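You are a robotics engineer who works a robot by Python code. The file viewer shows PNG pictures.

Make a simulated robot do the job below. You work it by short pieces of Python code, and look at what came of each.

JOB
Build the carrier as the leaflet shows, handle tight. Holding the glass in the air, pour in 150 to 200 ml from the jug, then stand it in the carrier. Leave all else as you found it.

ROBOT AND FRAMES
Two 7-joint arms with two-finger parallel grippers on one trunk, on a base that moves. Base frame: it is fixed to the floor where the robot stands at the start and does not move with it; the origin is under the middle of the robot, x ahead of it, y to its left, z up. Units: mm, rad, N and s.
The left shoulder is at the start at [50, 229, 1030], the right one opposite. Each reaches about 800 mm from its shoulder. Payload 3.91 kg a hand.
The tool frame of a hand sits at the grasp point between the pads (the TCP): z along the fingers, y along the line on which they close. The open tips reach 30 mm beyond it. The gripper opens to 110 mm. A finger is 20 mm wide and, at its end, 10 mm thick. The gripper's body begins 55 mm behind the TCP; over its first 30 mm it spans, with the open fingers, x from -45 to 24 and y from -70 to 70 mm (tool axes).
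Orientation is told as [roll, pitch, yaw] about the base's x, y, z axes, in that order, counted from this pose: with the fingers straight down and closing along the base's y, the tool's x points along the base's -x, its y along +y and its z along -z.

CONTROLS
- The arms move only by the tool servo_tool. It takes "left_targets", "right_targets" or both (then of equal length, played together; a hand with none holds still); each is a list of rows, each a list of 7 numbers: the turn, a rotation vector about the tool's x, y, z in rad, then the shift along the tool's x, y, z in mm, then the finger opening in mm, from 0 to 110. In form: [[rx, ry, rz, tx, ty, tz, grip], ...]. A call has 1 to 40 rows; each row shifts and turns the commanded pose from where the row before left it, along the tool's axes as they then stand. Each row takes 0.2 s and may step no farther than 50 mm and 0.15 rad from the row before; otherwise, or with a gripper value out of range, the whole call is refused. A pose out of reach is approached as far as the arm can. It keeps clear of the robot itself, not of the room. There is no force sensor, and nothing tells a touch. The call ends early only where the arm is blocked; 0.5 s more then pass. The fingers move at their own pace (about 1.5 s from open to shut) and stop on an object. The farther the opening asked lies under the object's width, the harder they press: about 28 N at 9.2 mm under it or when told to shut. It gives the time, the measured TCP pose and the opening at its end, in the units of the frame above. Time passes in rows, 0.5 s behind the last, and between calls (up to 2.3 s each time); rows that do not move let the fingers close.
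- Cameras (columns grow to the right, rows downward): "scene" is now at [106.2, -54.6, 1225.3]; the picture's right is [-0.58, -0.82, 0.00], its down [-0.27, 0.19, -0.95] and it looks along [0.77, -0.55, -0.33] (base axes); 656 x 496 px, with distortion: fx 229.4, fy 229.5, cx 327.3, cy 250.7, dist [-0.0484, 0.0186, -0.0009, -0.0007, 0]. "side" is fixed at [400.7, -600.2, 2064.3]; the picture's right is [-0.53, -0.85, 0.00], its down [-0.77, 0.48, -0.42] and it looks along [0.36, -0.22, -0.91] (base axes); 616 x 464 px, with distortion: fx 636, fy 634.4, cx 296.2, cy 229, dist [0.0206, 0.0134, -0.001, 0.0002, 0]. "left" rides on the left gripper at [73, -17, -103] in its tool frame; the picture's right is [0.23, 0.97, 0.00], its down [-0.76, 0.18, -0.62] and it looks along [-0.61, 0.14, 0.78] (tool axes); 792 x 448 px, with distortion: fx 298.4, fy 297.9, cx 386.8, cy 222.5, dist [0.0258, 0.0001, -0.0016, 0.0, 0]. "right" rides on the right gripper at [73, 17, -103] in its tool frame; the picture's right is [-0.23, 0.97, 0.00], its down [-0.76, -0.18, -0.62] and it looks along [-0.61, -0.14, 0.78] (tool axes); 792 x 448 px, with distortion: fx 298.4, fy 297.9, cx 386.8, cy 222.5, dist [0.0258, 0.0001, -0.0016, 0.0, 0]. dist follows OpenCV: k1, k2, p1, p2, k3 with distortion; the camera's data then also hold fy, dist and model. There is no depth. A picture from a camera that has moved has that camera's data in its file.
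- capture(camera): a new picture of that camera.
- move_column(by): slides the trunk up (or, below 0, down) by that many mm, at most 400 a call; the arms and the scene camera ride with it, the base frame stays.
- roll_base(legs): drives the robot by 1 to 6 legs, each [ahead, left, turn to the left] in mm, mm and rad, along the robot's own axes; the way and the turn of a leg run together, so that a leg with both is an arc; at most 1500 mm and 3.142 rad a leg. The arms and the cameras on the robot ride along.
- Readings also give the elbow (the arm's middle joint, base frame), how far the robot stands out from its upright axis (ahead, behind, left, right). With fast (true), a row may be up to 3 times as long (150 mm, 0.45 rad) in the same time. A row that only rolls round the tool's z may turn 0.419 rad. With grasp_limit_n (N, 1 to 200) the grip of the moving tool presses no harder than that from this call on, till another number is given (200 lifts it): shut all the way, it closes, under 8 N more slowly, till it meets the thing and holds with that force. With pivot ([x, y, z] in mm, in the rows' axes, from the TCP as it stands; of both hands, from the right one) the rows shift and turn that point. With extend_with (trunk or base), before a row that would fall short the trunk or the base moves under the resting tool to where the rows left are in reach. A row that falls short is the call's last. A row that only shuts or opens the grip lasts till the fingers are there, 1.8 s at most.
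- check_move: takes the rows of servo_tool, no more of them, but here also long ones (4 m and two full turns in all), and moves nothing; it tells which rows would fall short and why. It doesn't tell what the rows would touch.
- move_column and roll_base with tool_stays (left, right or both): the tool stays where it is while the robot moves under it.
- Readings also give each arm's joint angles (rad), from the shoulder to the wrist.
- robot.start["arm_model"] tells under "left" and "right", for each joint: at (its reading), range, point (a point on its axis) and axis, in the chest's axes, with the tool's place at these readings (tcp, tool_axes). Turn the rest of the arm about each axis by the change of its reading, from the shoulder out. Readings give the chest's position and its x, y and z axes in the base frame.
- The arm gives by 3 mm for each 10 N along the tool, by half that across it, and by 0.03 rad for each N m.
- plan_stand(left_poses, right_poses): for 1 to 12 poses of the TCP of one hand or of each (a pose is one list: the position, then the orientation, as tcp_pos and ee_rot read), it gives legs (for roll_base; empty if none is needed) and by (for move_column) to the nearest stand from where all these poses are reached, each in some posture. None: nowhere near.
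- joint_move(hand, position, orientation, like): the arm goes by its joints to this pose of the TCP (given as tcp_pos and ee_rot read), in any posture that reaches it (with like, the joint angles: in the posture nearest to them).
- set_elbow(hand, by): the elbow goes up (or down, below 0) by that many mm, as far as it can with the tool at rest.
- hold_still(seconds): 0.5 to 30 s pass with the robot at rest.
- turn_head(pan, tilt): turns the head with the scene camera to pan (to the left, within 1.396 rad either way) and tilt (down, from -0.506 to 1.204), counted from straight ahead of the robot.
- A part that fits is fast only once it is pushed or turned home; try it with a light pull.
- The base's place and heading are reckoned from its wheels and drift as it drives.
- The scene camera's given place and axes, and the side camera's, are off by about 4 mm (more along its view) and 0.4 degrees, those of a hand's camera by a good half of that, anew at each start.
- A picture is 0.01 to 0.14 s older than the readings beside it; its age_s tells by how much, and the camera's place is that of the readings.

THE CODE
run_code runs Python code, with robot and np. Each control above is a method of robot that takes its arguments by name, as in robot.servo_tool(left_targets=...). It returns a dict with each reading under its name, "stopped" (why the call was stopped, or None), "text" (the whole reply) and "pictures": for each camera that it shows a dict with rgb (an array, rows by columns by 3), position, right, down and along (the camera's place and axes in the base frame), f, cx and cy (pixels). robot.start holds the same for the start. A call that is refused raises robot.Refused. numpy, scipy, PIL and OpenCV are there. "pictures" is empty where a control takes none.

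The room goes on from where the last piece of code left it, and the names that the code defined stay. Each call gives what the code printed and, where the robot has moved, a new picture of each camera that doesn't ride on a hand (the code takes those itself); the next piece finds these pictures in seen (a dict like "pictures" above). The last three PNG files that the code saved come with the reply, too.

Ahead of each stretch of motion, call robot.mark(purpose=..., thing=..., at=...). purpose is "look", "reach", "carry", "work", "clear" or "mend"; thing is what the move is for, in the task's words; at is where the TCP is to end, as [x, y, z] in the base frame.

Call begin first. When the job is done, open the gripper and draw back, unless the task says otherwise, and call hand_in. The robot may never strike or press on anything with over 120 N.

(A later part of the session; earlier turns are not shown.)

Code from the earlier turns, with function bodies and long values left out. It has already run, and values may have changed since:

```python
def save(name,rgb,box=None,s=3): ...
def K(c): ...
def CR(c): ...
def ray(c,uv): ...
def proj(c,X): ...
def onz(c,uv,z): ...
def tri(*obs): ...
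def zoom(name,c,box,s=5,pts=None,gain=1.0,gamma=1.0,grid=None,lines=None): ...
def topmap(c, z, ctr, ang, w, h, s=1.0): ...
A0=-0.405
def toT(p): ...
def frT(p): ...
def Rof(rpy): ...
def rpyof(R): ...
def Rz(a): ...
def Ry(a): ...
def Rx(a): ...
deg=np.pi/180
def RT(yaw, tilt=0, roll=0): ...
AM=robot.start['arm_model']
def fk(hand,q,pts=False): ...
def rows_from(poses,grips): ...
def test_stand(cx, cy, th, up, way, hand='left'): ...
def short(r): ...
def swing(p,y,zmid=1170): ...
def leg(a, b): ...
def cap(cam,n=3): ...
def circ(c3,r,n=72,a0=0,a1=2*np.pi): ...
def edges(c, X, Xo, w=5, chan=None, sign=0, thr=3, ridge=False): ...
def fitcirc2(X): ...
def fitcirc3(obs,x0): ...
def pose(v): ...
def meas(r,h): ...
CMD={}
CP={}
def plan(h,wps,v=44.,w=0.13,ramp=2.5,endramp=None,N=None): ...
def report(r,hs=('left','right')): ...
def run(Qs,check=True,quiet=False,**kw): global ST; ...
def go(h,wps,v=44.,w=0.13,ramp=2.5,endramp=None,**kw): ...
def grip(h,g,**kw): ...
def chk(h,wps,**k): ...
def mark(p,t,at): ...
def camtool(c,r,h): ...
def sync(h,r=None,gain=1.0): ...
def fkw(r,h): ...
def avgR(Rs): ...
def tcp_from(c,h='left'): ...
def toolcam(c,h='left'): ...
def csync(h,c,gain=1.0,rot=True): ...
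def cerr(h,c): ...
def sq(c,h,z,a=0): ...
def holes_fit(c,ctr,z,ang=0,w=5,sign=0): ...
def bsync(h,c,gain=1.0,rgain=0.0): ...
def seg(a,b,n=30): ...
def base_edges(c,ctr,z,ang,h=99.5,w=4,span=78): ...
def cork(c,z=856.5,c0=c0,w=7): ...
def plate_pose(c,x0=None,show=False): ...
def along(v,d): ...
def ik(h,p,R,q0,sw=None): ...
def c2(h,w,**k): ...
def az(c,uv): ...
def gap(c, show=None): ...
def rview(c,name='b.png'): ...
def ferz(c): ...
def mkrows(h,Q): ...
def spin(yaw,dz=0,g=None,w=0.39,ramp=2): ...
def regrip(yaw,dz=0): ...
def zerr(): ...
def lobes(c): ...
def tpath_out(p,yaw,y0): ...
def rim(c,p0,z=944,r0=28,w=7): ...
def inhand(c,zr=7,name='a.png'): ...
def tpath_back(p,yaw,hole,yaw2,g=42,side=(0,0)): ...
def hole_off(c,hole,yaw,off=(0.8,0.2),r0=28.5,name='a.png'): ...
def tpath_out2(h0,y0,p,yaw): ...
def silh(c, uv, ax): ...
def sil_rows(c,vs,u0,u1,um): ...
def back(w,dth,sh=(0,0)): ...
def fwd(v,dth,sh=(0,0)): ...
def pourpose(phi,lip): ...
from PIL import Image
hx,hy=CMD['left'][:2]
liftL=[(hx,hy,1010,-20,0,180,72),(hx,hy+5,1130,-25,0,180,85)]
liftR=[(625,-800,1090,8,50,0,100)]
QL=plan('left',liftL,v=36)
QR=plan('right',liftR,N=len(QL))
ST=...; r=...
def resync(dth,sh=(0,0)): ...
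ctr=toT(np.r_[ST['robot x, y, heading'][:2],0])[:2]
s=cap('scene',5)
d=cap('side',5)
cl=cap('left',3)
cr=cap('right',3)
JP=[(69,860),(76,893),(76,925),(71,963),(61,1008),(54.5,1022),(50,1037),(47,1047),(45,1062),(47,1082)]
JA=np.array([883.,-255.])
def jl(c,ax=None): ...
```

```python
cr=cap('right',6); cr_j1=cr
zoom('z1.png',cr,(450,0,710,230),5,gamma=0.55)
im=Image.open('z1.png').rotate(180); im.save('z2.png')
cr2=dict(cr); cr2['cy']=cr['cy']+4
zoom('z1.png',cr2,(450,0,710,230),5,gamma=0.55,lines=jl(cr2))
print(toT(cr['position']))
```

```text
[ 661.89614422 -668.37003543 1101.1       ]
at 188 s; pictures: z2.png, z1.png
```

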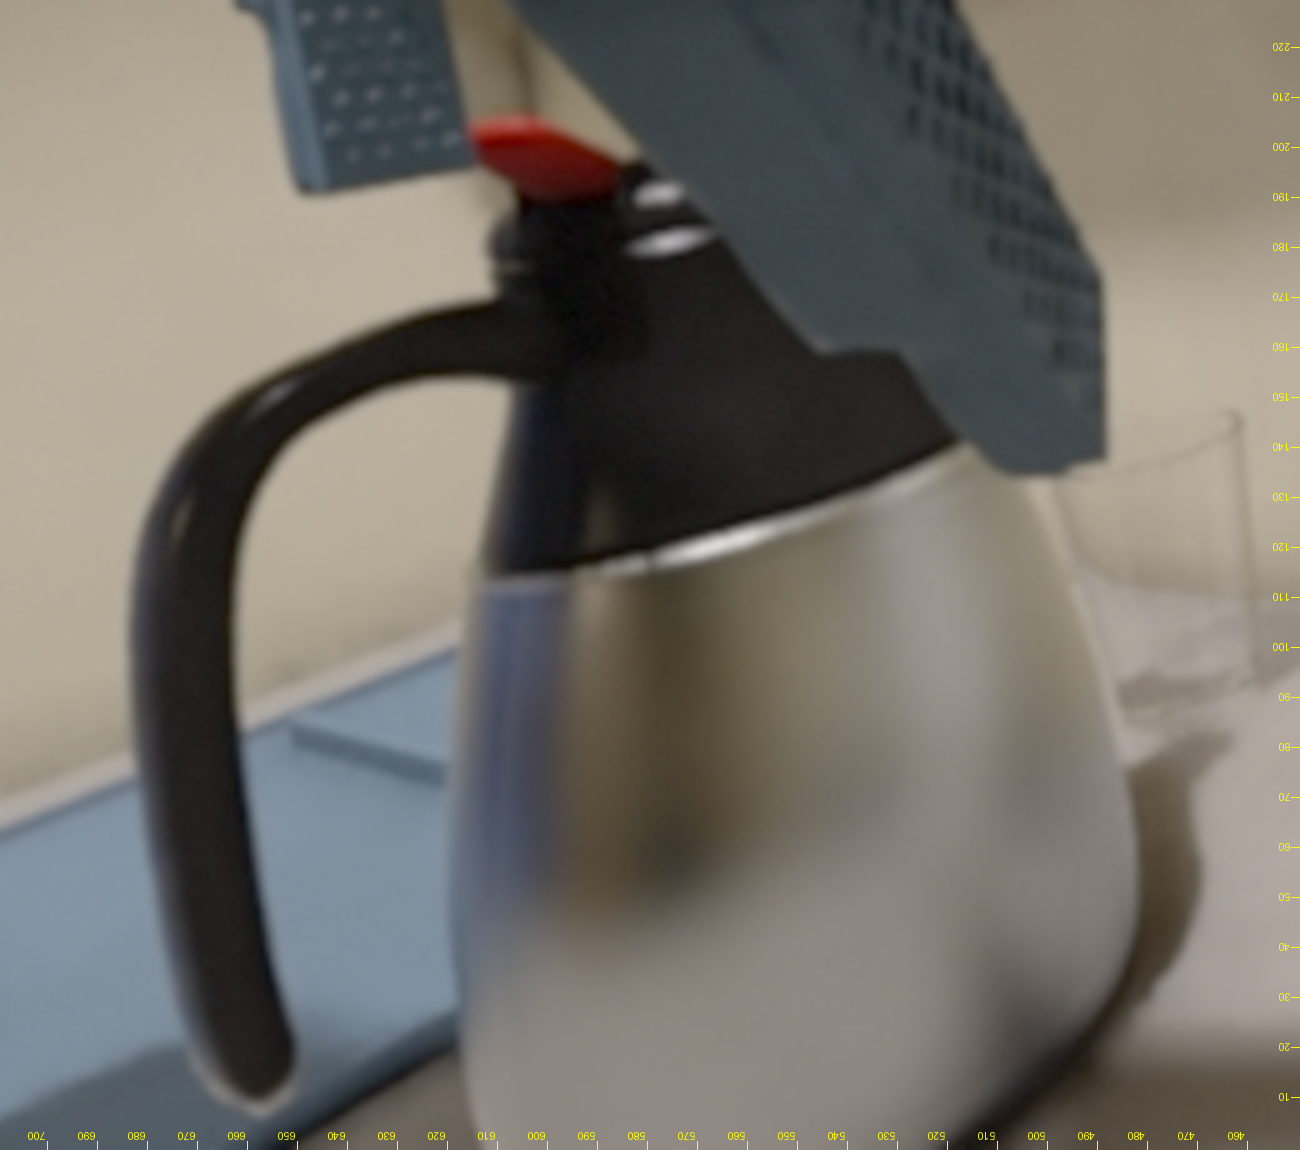

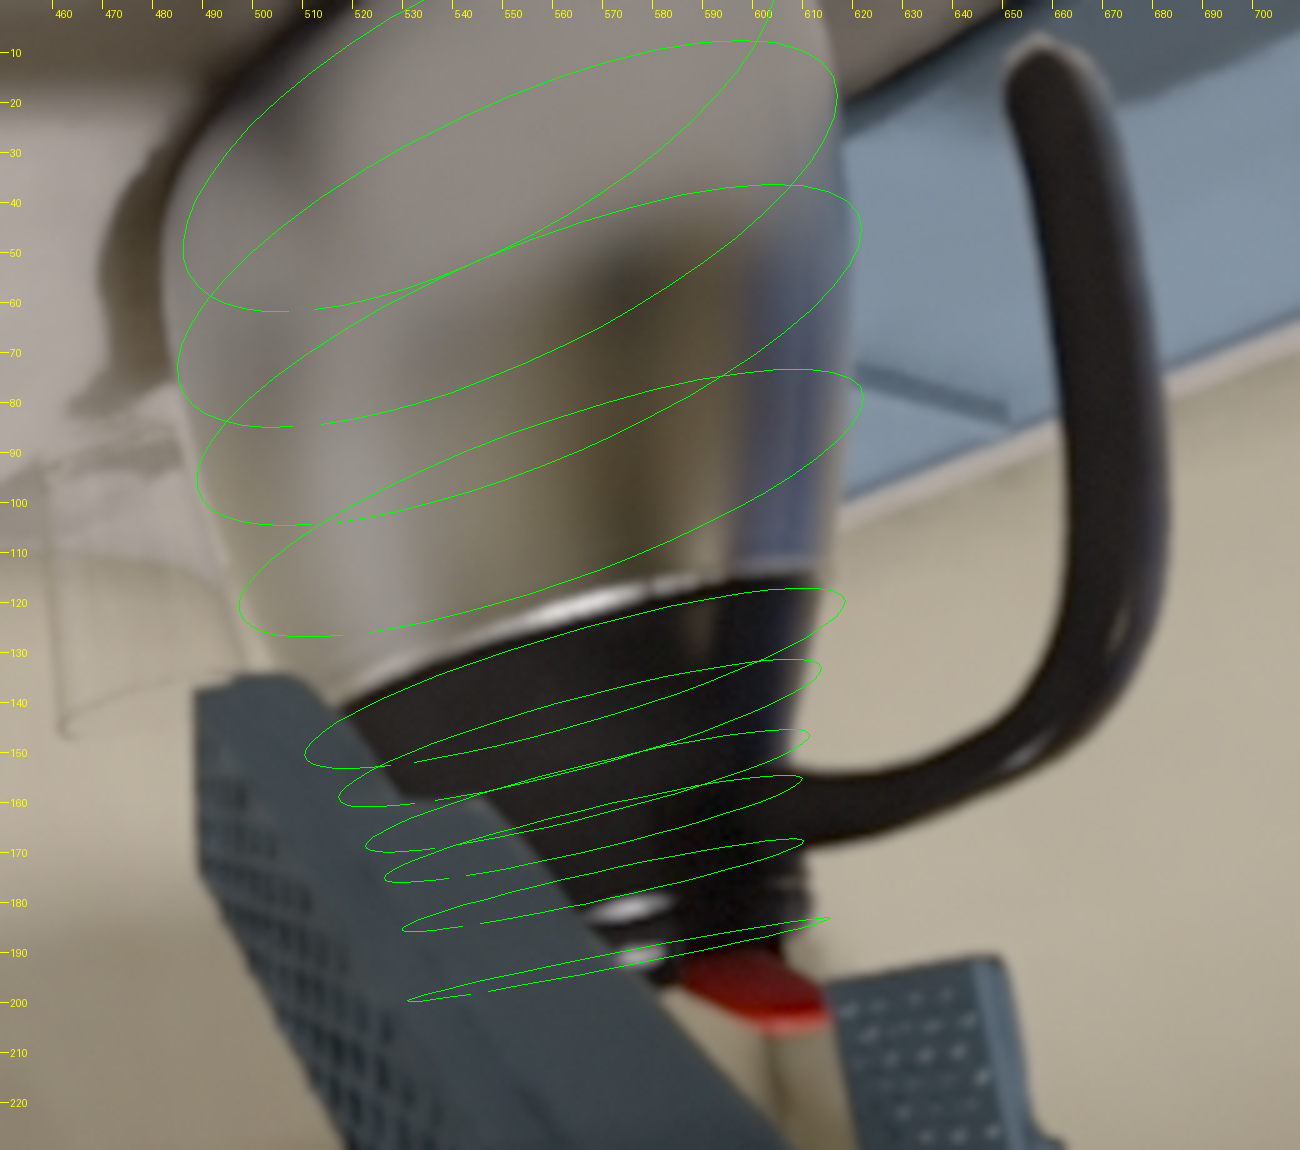

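```python
def armpts(h,q):
    T,RR,P=fk(h,q,True); C=np.array(ST['chest axes']).T
    return np.array([toT(C@p+ST['chest position']) for p in list(P)+[T]])
def simarm(h,Q):
    q=np.array(ST[h+'_joint angles']); out=[]
    for v in Q:
        p,R=pose(v); q,e=ik(h,p,R,q); out.append((q.copy(),e,armpts(h,q)))
    return out
def segd(p,a,b):
    t=np.clip((p-a)@(b-a)/((b-a)@(b-a)),0,1); return np.linalg.norm(a+t*(b-a)-p)
print(armpts('right',np.array(ST['right_joint angles'])).round())
gg=np.array((1058.5,-199.8,931,-45,70,180,95))
wl=[(800,-265,1175,-15,15,180,95),(915,-90,1090,-36,45,180,95),along(gg,-85)]
wr=[(815,-520,1095,62,62,95,110),(885,-400,1050,90,78,180,110)]
for y in(-45,-48,-52):
    g2=gg.copy(); g2[3]=y
    print(y,c2('left',wl[:2]+[along(g2,-85),g2]))
QL=plan('left',wl); QR=plan('right',wr); print(len(QL),len(QR))
n=max(len(QL),len(QR)); QL=plan('left',wl,N=n); QR=plan('right',wr,N=n)
print(robot.check_move(left_targets=mkrows('left',QL),right_targets=mkrows('right',QR))['text'])
Q2=plan('right',wr+[(885,-330,1036,90,90,180,110),(885,-265,1036,90,90,180,110)])
knob=np.array([758.5,-708.5,1005])
for v,(q,e,P) in list(zip(Q2,simarm('right',Q2)))[::3]:
    print(v.round(),q.round(2),round(e,3),P[3].round(),P[5].round(),round(segd(knob,P[3],P[5])))
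```

```text
[[ 384. -594. 1250.]
 [ 384. -659. 1250.]
 [ 409. -742. 1216.]
 [ 486. -929. 1136.]
 [ 552. -860. 1157.]
 [ 657. -694. 1212.]
 [ 691. -668. 1177.]
 [ 772. -605. 1089.]]
-45 left hand would fall short: row 19 (row 19: the arm is stretched; short by 9.0 mm and 0.0 rad; the last pose is in reach with the trunk moved by -50.0
-48 left hand would fall short: row 18, 19 (row 18: the arm is stretched; short by 16.0 mm and 0.0 rad; the last pose is in reach with the trunk moved by 
-52 left hand would fall short: row 17, 18, 19 (row 17: the arm is stretched; short by 19.0 mm and 0.0 rad; the last pose is in reach with the trunk moved
16 25
every row is in reach
[ 773. -603. 1091.   38.   50.    2.  100.] [ 0.63  1.09 -0.66  2.33 -2.14  1.03 -2.73] 0.0 [ 487. -928. 1135.] [ 658. -694. 1213.] 231
[ 779. -588. 1093.   43.   52.   23.  104.] [ 0.6   1.02 -0.61  2.28 -2.09  1.01 -2.49] 0.0 [ 494. -917. 1117.] [ 670. -691. 1209.] 222
[ 790. -568. 1094.   49.   55.   47.  107.] [ 0.57  0.92 -0.57  2.22 -2.03  1.   -2.24] 0.0 [ 504. -899. 1094.] [ 687. -686. 1203.] 207
[ 802. -545. 1095.   55.   59.   71.  109.] [ 0.57  0.8  -0.54  2.13 -1.95  1.01 -2.01] 0.0 [ 518. -875. 1072.] [ 710. -678. 1194.] 186
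[ 815. -520. 1095.   62.   62.   95.  110.] [ 0.58  0.68 -0.53  2.02 -1.85  1.02 -1.79] 0.0 [ 533. -847. 1054.] [ 737. -668. 1184.] 163
[ 832. -500. 1091.   69.   65.  119.  110.] [ 0.62  0.58 -0.52  1.87 -1.72  1.06 -1.6 ] 0.0 [ 551. -820. 1044.] [ 772. -661. 1173.] 139
[ 851. -482. 1084.   77.   67.  143.  110.] [ 0.68  0.47 -0.53  1.67 -1.59  1.13 -1.42] 0.0 [ 573. -792. 1042.] [ 813. -652. 1158.] 114
[ 872. -456. 1071.   85.   70.  166.  110.] [ 0.75  0.35 -0.55  1.43 -1.47  1.2  -1.26] 0.0 [ 596. -757. 1046.] [ 856. -634. 1135.] 92
[ 885. -379. 1044.   90.   83.  180.  110.] [ 0.76  0.1  -0.53  1.1  -1.35  1.18 -1.33] 0.0 [ 609. -682. 1037.] [ 885. -568. 1069.] 94
[ 885. -274. 1036.   90.   90.  180.  110.] [ 0.81 -0.17 -0.52  0.79 -1.31  1.09 -1.56] 0.0 [ 616. -598. 1053.] [ 885. -464. 1036.] 168
at 188 s; pictures: scene, side
```

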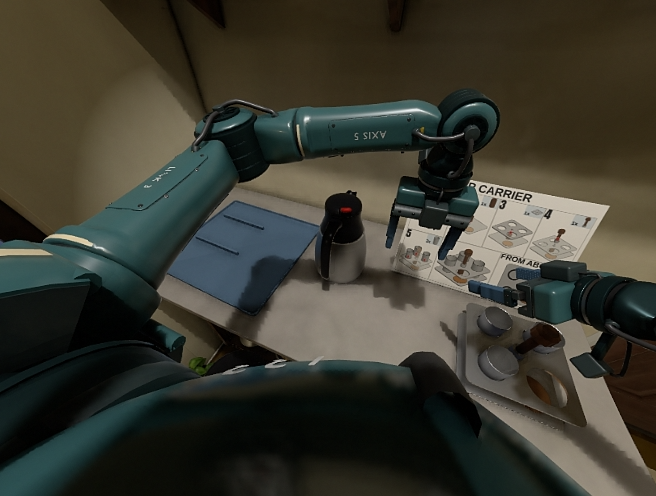

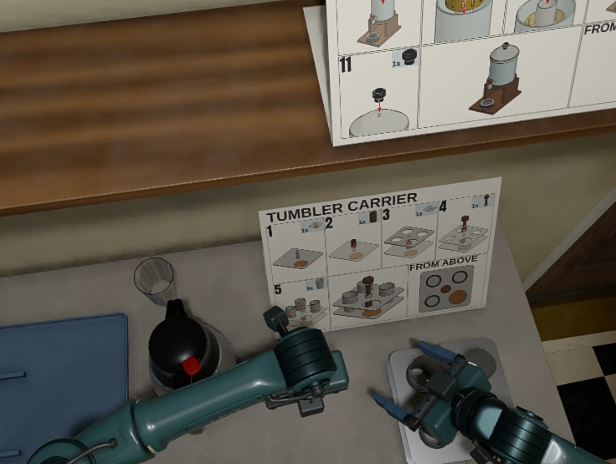

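```python
def boxpts(x,y,z,st=8):
    g=[np.linspace(a,b,max(2,int(np.ceil((b-a)/st))+1)) for a,b in (x,y,z)]
    P=np.stack(np.meshgrid(*g,indexing='ij'),-1).reshape(-1,3)
    m=np.zeros(len(P),bool)
    for i,(a,b) in enumerate((x,y,z)): m|=np.isclose(P[:,i],a)|np.isclose(P[:,i],b)
    return P[m]
def handpts(h,g):
    s=-1 if h=='left' else 1
    P=[boxpts((-45,24),(-70,70),(-85,-55)),boxpts((-50,45),(-70,70),(-150,-85),12),boxpts((50,100),(s*17-25,s*17+25),(-135,-90),12),boxpts((-48,48),(-48,48),(-240,-150),16)]
    for k in(-1,1):
        P+=[boxpts((-10,10),tuple(sorted((k*g/2,k*(g/2+10)))),(5,30),5),boxpts((-10,10),tuple(sorted((k*g/2,k*(g/2+17)))),(-55,5),6)]
    return np.vstack(P)
def RTT(v): return Rz(-A0)@RT(*v[3:6])
def world(h,v): return handpts(h,v[6])@RTT(v).T+np.array(v[:3])
JPR=np.array([(0,852),(66,852),(69,860),(76,893),(76,925),(71,963),(61,1005),(54.5,1020),(50,1035),(47,1047),(45,1062),(47,1080),(44,1088),(25,1096),(0,1097)],float)
def poly_sd(P,poly):
    d=np.full(len(P),1e9); ins=np.zeros(len(P),bool)
    for a,b in zip(poly,np.roll(poly,-1,0)):
        if not(a[0]==0 and b[0]==0):
            t=np.clip((P-a)@(b-a)/((b-a)@(b-a)),0,1); d=np.minimum(d,np.linalg.norm(P-a-t[:,None]*(b-a),axis=1))
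        if a[1]!=b[1]: ins^=((a[1]>P[:,1])!=(b[1]>P[:,1]))&(P[:,0]<a[0]+(P[:,1]-a[1])*(b[0]-a[0])/(b[1]-a[1]))
    return np.where(ins,-d,d)
def segsd(P,a,b,r):
    a=np.array(a,float);b=np.array(b,float); t=np.clip((P-a)@(b-a)/((b-a)@(b-a)),0,1); return np.linalg.norm(P-a-t[:,None]*(b-a),axis=1)-r
def jugsd(P):  # P relative to the jug axis (x to spout), z as standing
    d=poly_sd(np.c_[np.hypot(P[:,0],P[:,1]),P[:,2]],JPR)
    H=[(-45,0,1058),(-80,0,1054),(-103,0,1040),(-112,0,1010),(-113,0,917)]
    for a,b in zip(H[:-1],H[1:]): d=np.minimum(d,segsd(P,a,b,11))
    d=np.minimum(d,segsd(P,(40,0,1068),(72,0,1076),11)); d=np.minimum(d,segsd(P,(-38,-18,1097),(-52,-25,1102),13))
    return d
GP=np.array([(0,0),(27.3,0),(36.7,100),(0,100)],float)
def glasssd(P,base): Q=P-np.array(base); return poly_sd(np.c_[np.hypot(Q[:,0],Q[:,1]),Q[:,2]],GP)
def carsd(P):
    d=np.minimum(segsd(P,(758.5,-708.5,860),(758.5,-708.5,995),10),segsd(P,(758.5,-708.5,996),(758.5,-708.5,997),22))
    for c in[(807,-757),(807,-660),(710.5,-659)]:
        d=np.minimum(d,poly_sd(np.c_[np.hypot(P[:,0]-c[0],P[:,1]-c[1]),P[:,2]],np.array([(0,852),(28,852),(28,944),(0,944)],float)))
    q=np.abs(P-np.array((758.5,-708.5,879)))-np.array((99,99,27.3)); return np.minimum(d,np.linalg.norm(np.maximum(q,0),axis=1)+np.minimum(q.max(1),0))
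def leafsd(P):
    a=np.array((935,852.));b=np.array((1080,1117.)); Q=P[:,[0,2]]; t=np.clip((Q-a)@(b-a)/((b-a)@(b-a)),0,1)
    d=np.linalg.norm(Q-a-t[:,None]*(b-a),axis=1); return np.hypot(d,np.maximum(0,np.maximum(P[:,1]+405,-826-P[:,1])))
JA=np.array([886.,-252.]); GB=np.array([1058,-200,852.])
def clear(h,Q):
    o=np.array([[jugsd(P-np.r_[JA,0]).min(),glasssd(P,GB).min(),carsd(P).min(),leafsd(P).min()] for P in (world(h,v) for v in Q)])
    return {k:(round(o[:,i].min()),int(o[:,i].argmin())) for i,k in enumerate(('jug','glass','carrier','leaflet'))}
wl=[(790,-290,1175,-12,14,180,95),(850,-130,1160,-30,32,180,95),(930,-85,1065,-40,54,180,95),(992,-130,978,-42,67,180,95)]
wr=[(812,-515,1105,62,58,90,110),(868,-440,1090,84,66,160,110),(886,-385,1058,90,74,180,110)]
QL=plan('left',wl); QR=plan('right',wr); n=max(len(QL),len(QR)); QL=plan('left',wl,N=n); QR=plan('right',wr,N=n)
print(n,clear('left',QL),clear('right',QR))
print(robot.check_move(left_targets=mkrows('left',QL),right_targets=mkrows('right',QR))['text'])
for v,(q,e,P) in list(zip(QR,simarm('right',QR)))[::-4]:
    print(v.round(),q.round(2),round(e,3),P[3].round(),P[5].round(),round(segd(knob,P[3],P[5])))
for v,(q,e,P) in list(zip(QL,simarm('left',QL)))[::-4]:
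    print(v.round(),q.round(2),round(e,3),P[3].round(),P[5].round())
from scipy.spatial import cKDTree
print('hand-hand',min(cKDTree(world('left',a)).query(world('right',b))[0].min() for a,b in zip(QL,QR)))
```

```text
25 {'jug': (26, 24), 'glass': (45, 24), 'carrier': (219, 0), 'leaflet': (212, 24)} {'jug': (68, 24), 'glass': (178, 24), 'carrier': (80, 4), 'leaflet': (67, 24)}
every row is in reach
[ 886. -385. 1058.   90.   74.  180.  110.] [ 0.81  0.14 -0.56  1.18 -1.49  1.22 -1.17] 0.0 [ 619. -691. 1049.] [ 886. -568. 1110.] 101
[ 868. -439. 1090.   84.   66.  160.  110.] [ 0.79  0.32 -0.56  1.49 -1.59  1.23 -1.21] 0.0 [ 607. -747. 1053.] [ 851. -612. 1167.] 109
[ 841. -479. 1100.   74.   62.  129.  110.] [ 0.72  0.49 -0.55  1.78 -1.72  1.18 -1.46] 0.0 [ 579. -796. 1052.] [ 795. -640. 1191.] 137
[ 816. -508. 1105.   64.   59.   97.  110.] [ 0.66  0.64 -0.55  2.   -1.86  1.12 -1.73] 0.0 [ 554. -836. 1059.] [ 745. -654. 1204.] 168
[ 798. -541. 1104.   55.   55.   64.  109.] [ 0.63  0.79 -0.57  2.15 -1.97  1.09 -2.05] 0.0 [ 530. -873. 1079.] [ 707. -669. 1212.] 198
[ 782. -574. 1100.   46.   53.   31.  105.] [ 0.63  0.95 -0.61  2.26 -2.06  1.06 -2.4 ] 0.0 [ 507. -905. 1107.] [ 677. -682. 1215.] 222
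[ 773. -603. 1091.   38.   50.    2.  100.] [ 0.63  1.09 -0.66  2.33 -2.14  1.03 -2.73] 0.0 [ 487. -928. 1134.] [ 658. -693. 1213.] 231
[ 992. -130.  978.  -42.   67.  180.   95.] [ 0.88  0.8  -0.98  1.04 -0.88  0.61 -1.3 ] 0.0 [ 569.   10. 1114.] [ 862.  -13. 1052.]
[ 956.  -93. 1030.  -41.   60.  180.   95.] [ 1.01  1.04 -1.12  1.29 -1.02  0.63 -0.97] 0.0 [ 537.   57. 1166.] [ 832.   15. 1126.]
[ 895.  -96. 1113.  -37.   45.  180.   95.] [ 1.34  1.24 -1.29  1.66 -1.43  0.89 -0.3 ] 0.0 [ 505.   85. 1228.] [ 787.  -16. 1248.]
[ 840. -143. 1163.  -28.   29.  180.   95.] [ 1.56  1.17 -1.3   1.87 -1.61  1.32  0.23] 0.0 [ 526.   76. 1254.] [ 758.  -99. 1329.]
[ 802. -240. 1174.  -17.   19.  180.   95.] [ 1.67  0.89 -1.34  1.96 -1.63  1.59  0.77] 0.0 [ 595.   28. 1275.] [ 744. -222. 1354.]
[ 781. -342. 1168.   -6.    9.  180.   93.] [ 1.7   0.53 -1.39  1.82 -1.54  1.72  1.19] 0.0 [ 660.  -61. 1290.] [ 752. -339. 1356.]
[ 772. -430. 1133.    4.    0.  180.   85.] [ 1.65  0.25 -1.44  1.6  -1.49  1.72  1.44] 0.0 [ 690. -144. 1278.] [ 771. -430. 1323.]
hand-hand 58.0828240111084
at 188 s; pictures: scene, side
```

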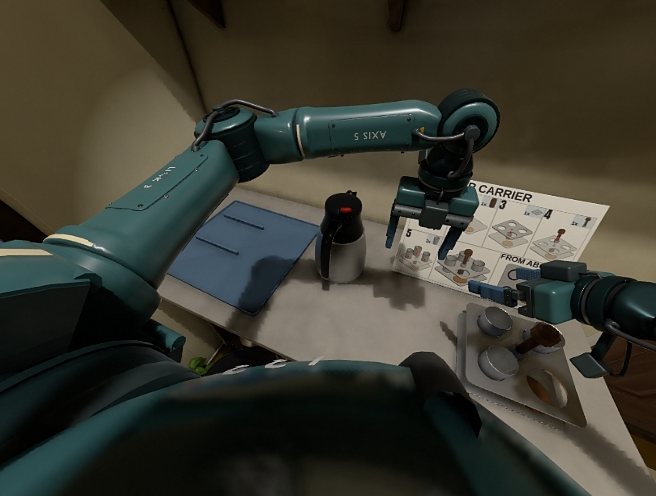

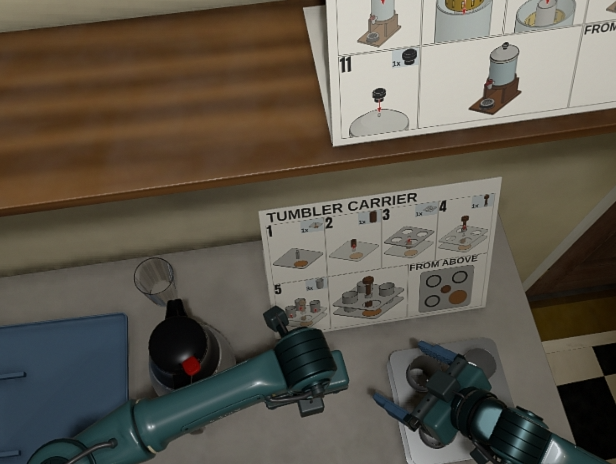

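```python
wr=[(812,-515,1105,62,58,90,110),(868,-440,1088,84,67,160,110),(886,-372,1046,90,82,180,110)]
QL=plan('left',wl); QR=plan('right',wr); n=max(len(QL),len(QR)); QL=plan('left',wl,N=n); QR=plan('right',wr,N=n)
print(n,clear('right',QR))
mark('reach','jug and glass',wr[-1])
r=run({'left':QL,'right':QR})
cl=cap('left',5); cr=cap('right',5); cl_g1,cr_g1=cl,cr
zoom('z1.png',cl,(0,0,792,448),1.6,gamma=0.7)
zoom('z2.png',cr,(150,0,650,260),2.6,gamma=0.55)
```

```text
25 {'jug': (53, 24), 'glass': (163, 24), 'carrier': (80, 4), 'leaflet': (57, 24)}
left T [ 991.7 -129.9  976.9] err [-0.3  0.1 -1.1] rot err [0.23 0.36 0.1 ] grip 95.1 q [0.897, 0.808, -1.018, 1.04, -0.846, 0.595, -1.306] elbow [ 569.    9. 1116.]
right T [ 883.6 -373.6 1043.6] err [-2.4 -1.6 -2.4] rot err [-0.23 -0.26  0.18] grip 110.0 q [0.75, 0.082, -0.517, 1.107, -1.395, 1.192, -1.323] elbow [ 608. -675. 1037.]
t 193.3 stopped None chest [138.2, -527.4, 1250.6]
at 193 s; pictures: scene, side, z1.png, z2.png
```

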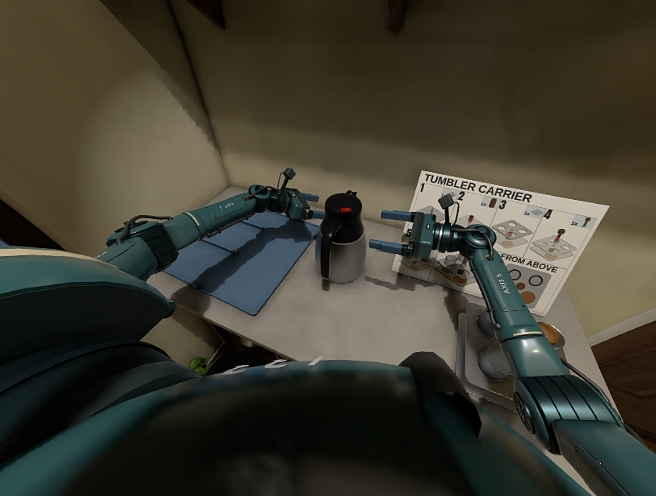

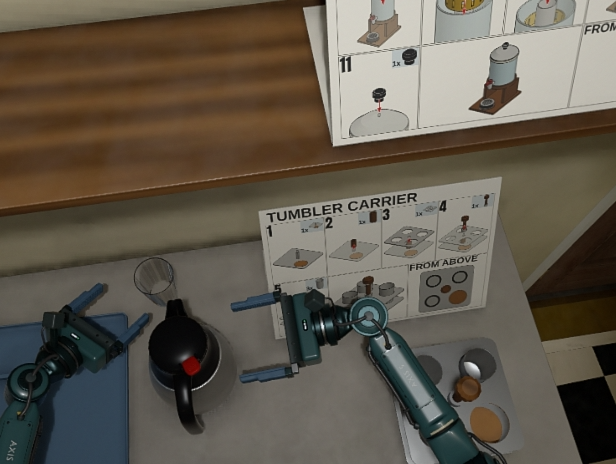

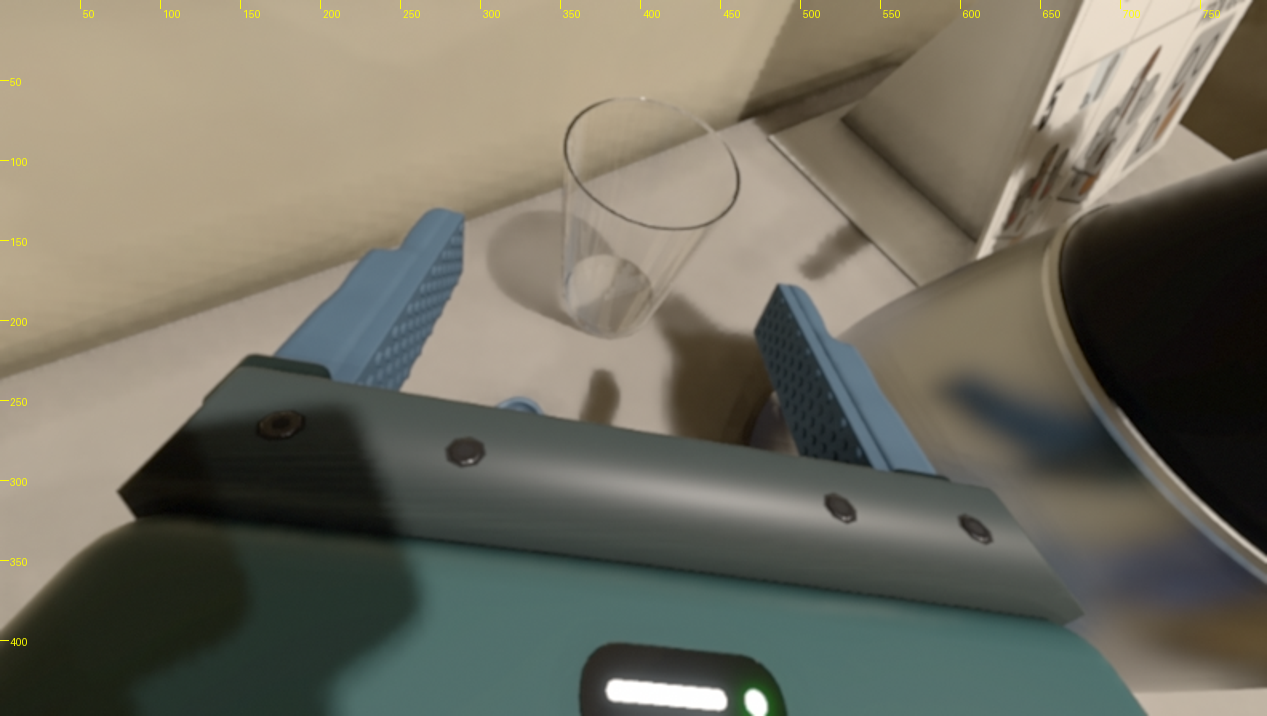

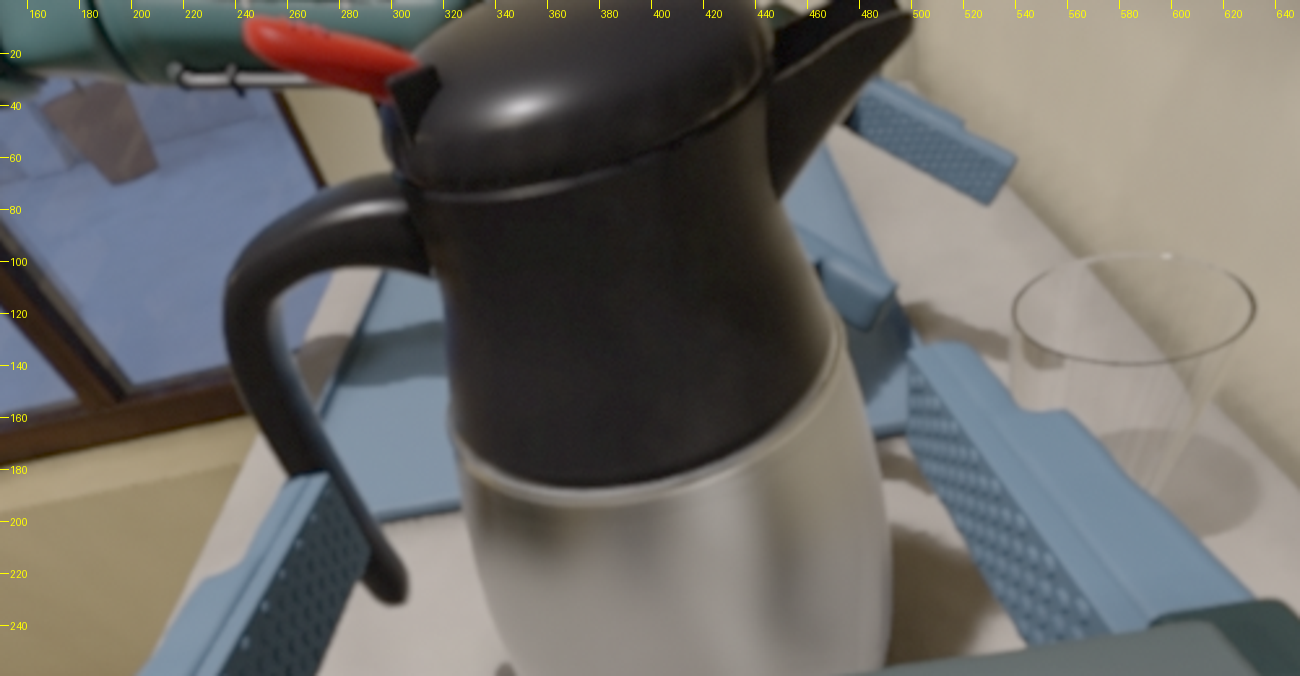

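```python
cr2=dict(cr); cr2['cy']=cr['cy']+4
cerr('right',cr); cerr('left',cl)
def ringedges(c,ctrT,r,a0=0,a1=360,w=6,n=90,**k):
    cc=frT(ctrT); return edges(c,circ(cc,r,n,A0+a0*deg,A0+a1*deg),circ(cc,r+2,n,A0+a0*deg,A0+a1*deg),w=w,**k)
zoom('z1.png',cr2,(200,0,520,220),4,gamma=0.5,lines=jl(cr2)[4:])
tips=np.array([(sx*10,sy*55,30) for sx in(-1,1) for sy in(-1,1)],float)
tc=toolcam(cr2,'right')
zoom('z2.png',cr2,(240,80,660,230),3,gamma=0.7,pts=proj(tc,tips),lines=[proj(cr2,circ(frT((1058,-200,952)),36.7))])
zoom('z3.png',cl,(330,40,792,400),2.7,gamma=0.7,lines=[proj(cl,circ(frT((1058,-200,952)),36.7)),proj(cl,circ(frT((1058,-200,852)),27.3)),proj(cl,circ(frT((886,-252,1005)),61,90,A0-1,A0+2.4))])
```

```text
cam-tcp [ 883.35 -373.08 1045.14] err [-2.65 -1.08 -0.86] rot [-0.22 -0.27  0.21]
cam-tcp [ 992.38 -128.13  977.44] err [ 0.38  1.87 -0.56] rot [0.26 0.37 0.11]
at 193 s; pictures: z1.png, z2.png, z3.png
```

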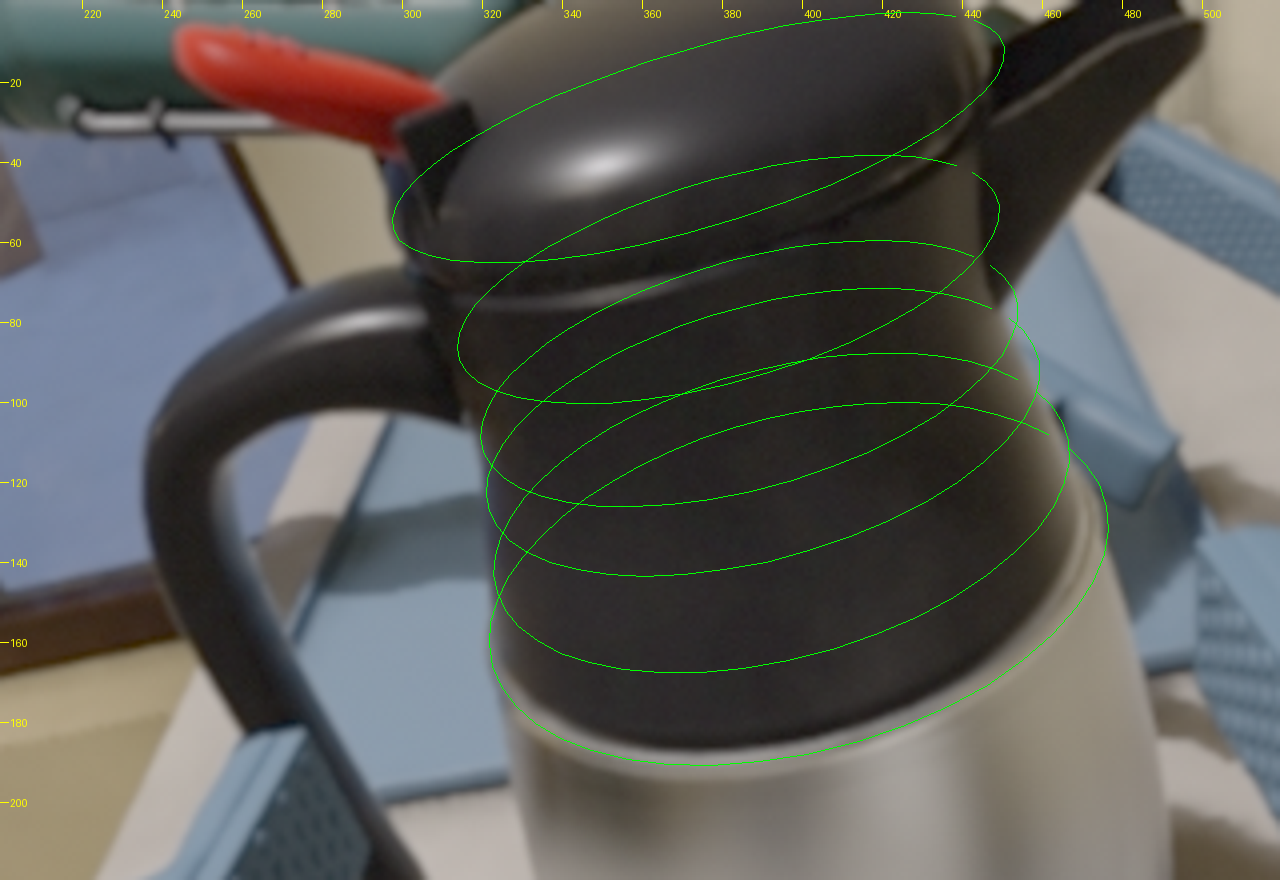

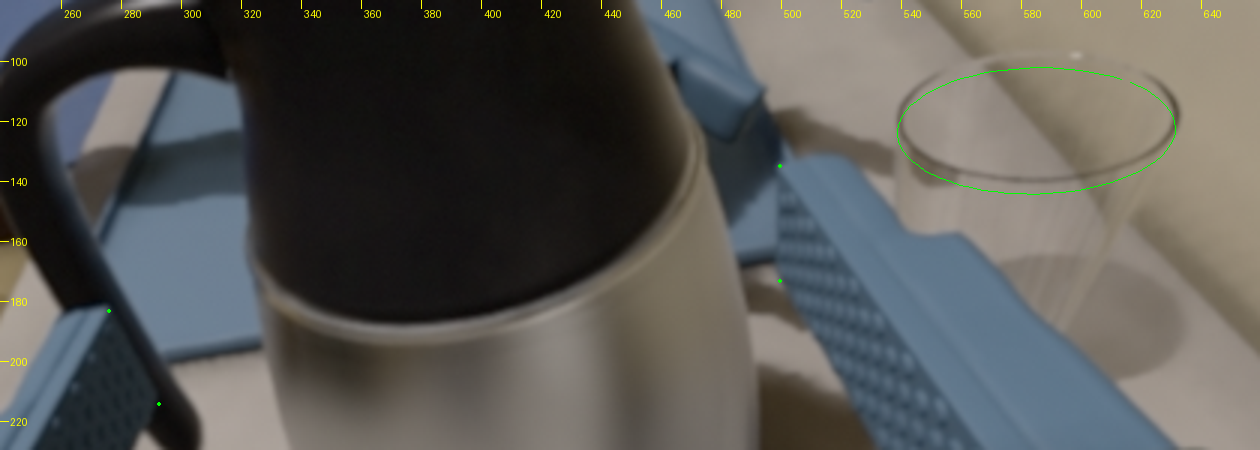

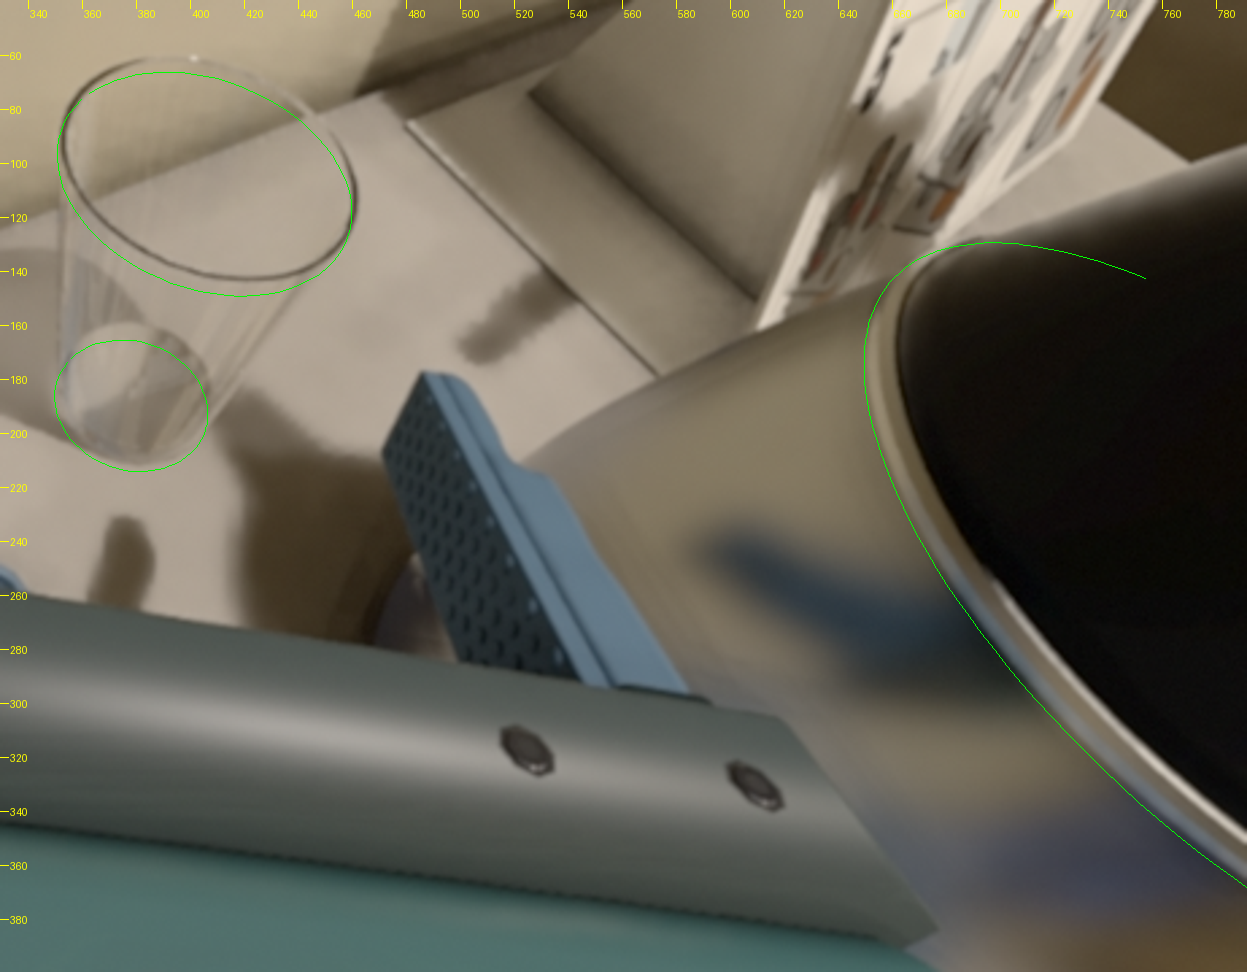

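```python
def cy4(c): 
    o=dict(c); o['cy']=c['cy']+4; return o
e1=ringedges(cr2,(886,-252,1009),59.5,195,345,w=7,sign=1,thr=6)
e2=ringedges(cl,(886,-252,1009),59.5,0,95,w=12,sign=1,thr=4)
cj=cy4(cr_j1)
e3=ringedges(cj,(886,-252,1009),59.5,180,280,w=6,sign=1,thr=6)
print(len(e1),len(e2),len(e3))
for obs in([(cr2,e1),(cl,e2)],[(cr2,e1),(cl,e2),(cj,e3)],[(cr2,e1),(cj,e3)]):
    f,m=fitcirc3(obs,np.r_[frT((886,-252,1009)),59.5]); print(toT(f[:3]).round(1),f[3].round(1),round(m,2))
g1=ringedges(cl,(1060,-201.5,953),36,w=6,sign=-1,ridge=True,thr=8); g2=ringedges(cr2,(1060,-201,954),36,w=5,sign=-1,ridge=True,thr=6)
f,m=fitcirc3([(cl,g1),(cr2,g2)],np.r_[frT((1060,-201,953)),36]); print('glass',toT(f[:3]).round(1),f[3].round(1),m,len(g1),len(g2))
for z in (952,954,956): 
    f,m=fitcirc2(onz(cl,g1,z)); print(z,toT(np.r_[f[:2],0]).round(1),f[2].round(1),round(m,2))
zoom('z1.png',cr2,(270,50,370,180),9,gamma=0.45)
zoom('z2.png',cr2,(420,0,520,140),9,gamma=0.45)
zoom('z3.png',cl,(340,50,470,220),7,gamma=1.0,gain=1.15)
```

```text
90 90 90
[ 885.9 -251.3 1009.4] 60.1 0.42
[ 884.5 -255.2 1002.6] 53.7 2.38
[ 884.2 -246.3 1001.8] 56.7 0.59
glass [1057.8 -200.1  956.3] 35.9 0.19148582016944715 70 65
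952 [1061.4 -204.3    0. ] 36.9 0.09
954 [1059.8 -202.3    0. ] 36.4 0.09
956 [1058.2 -200.3    0. ] 35.8 0.09
at 193 s; pictures: z1.png, z2.png, z3.png
```

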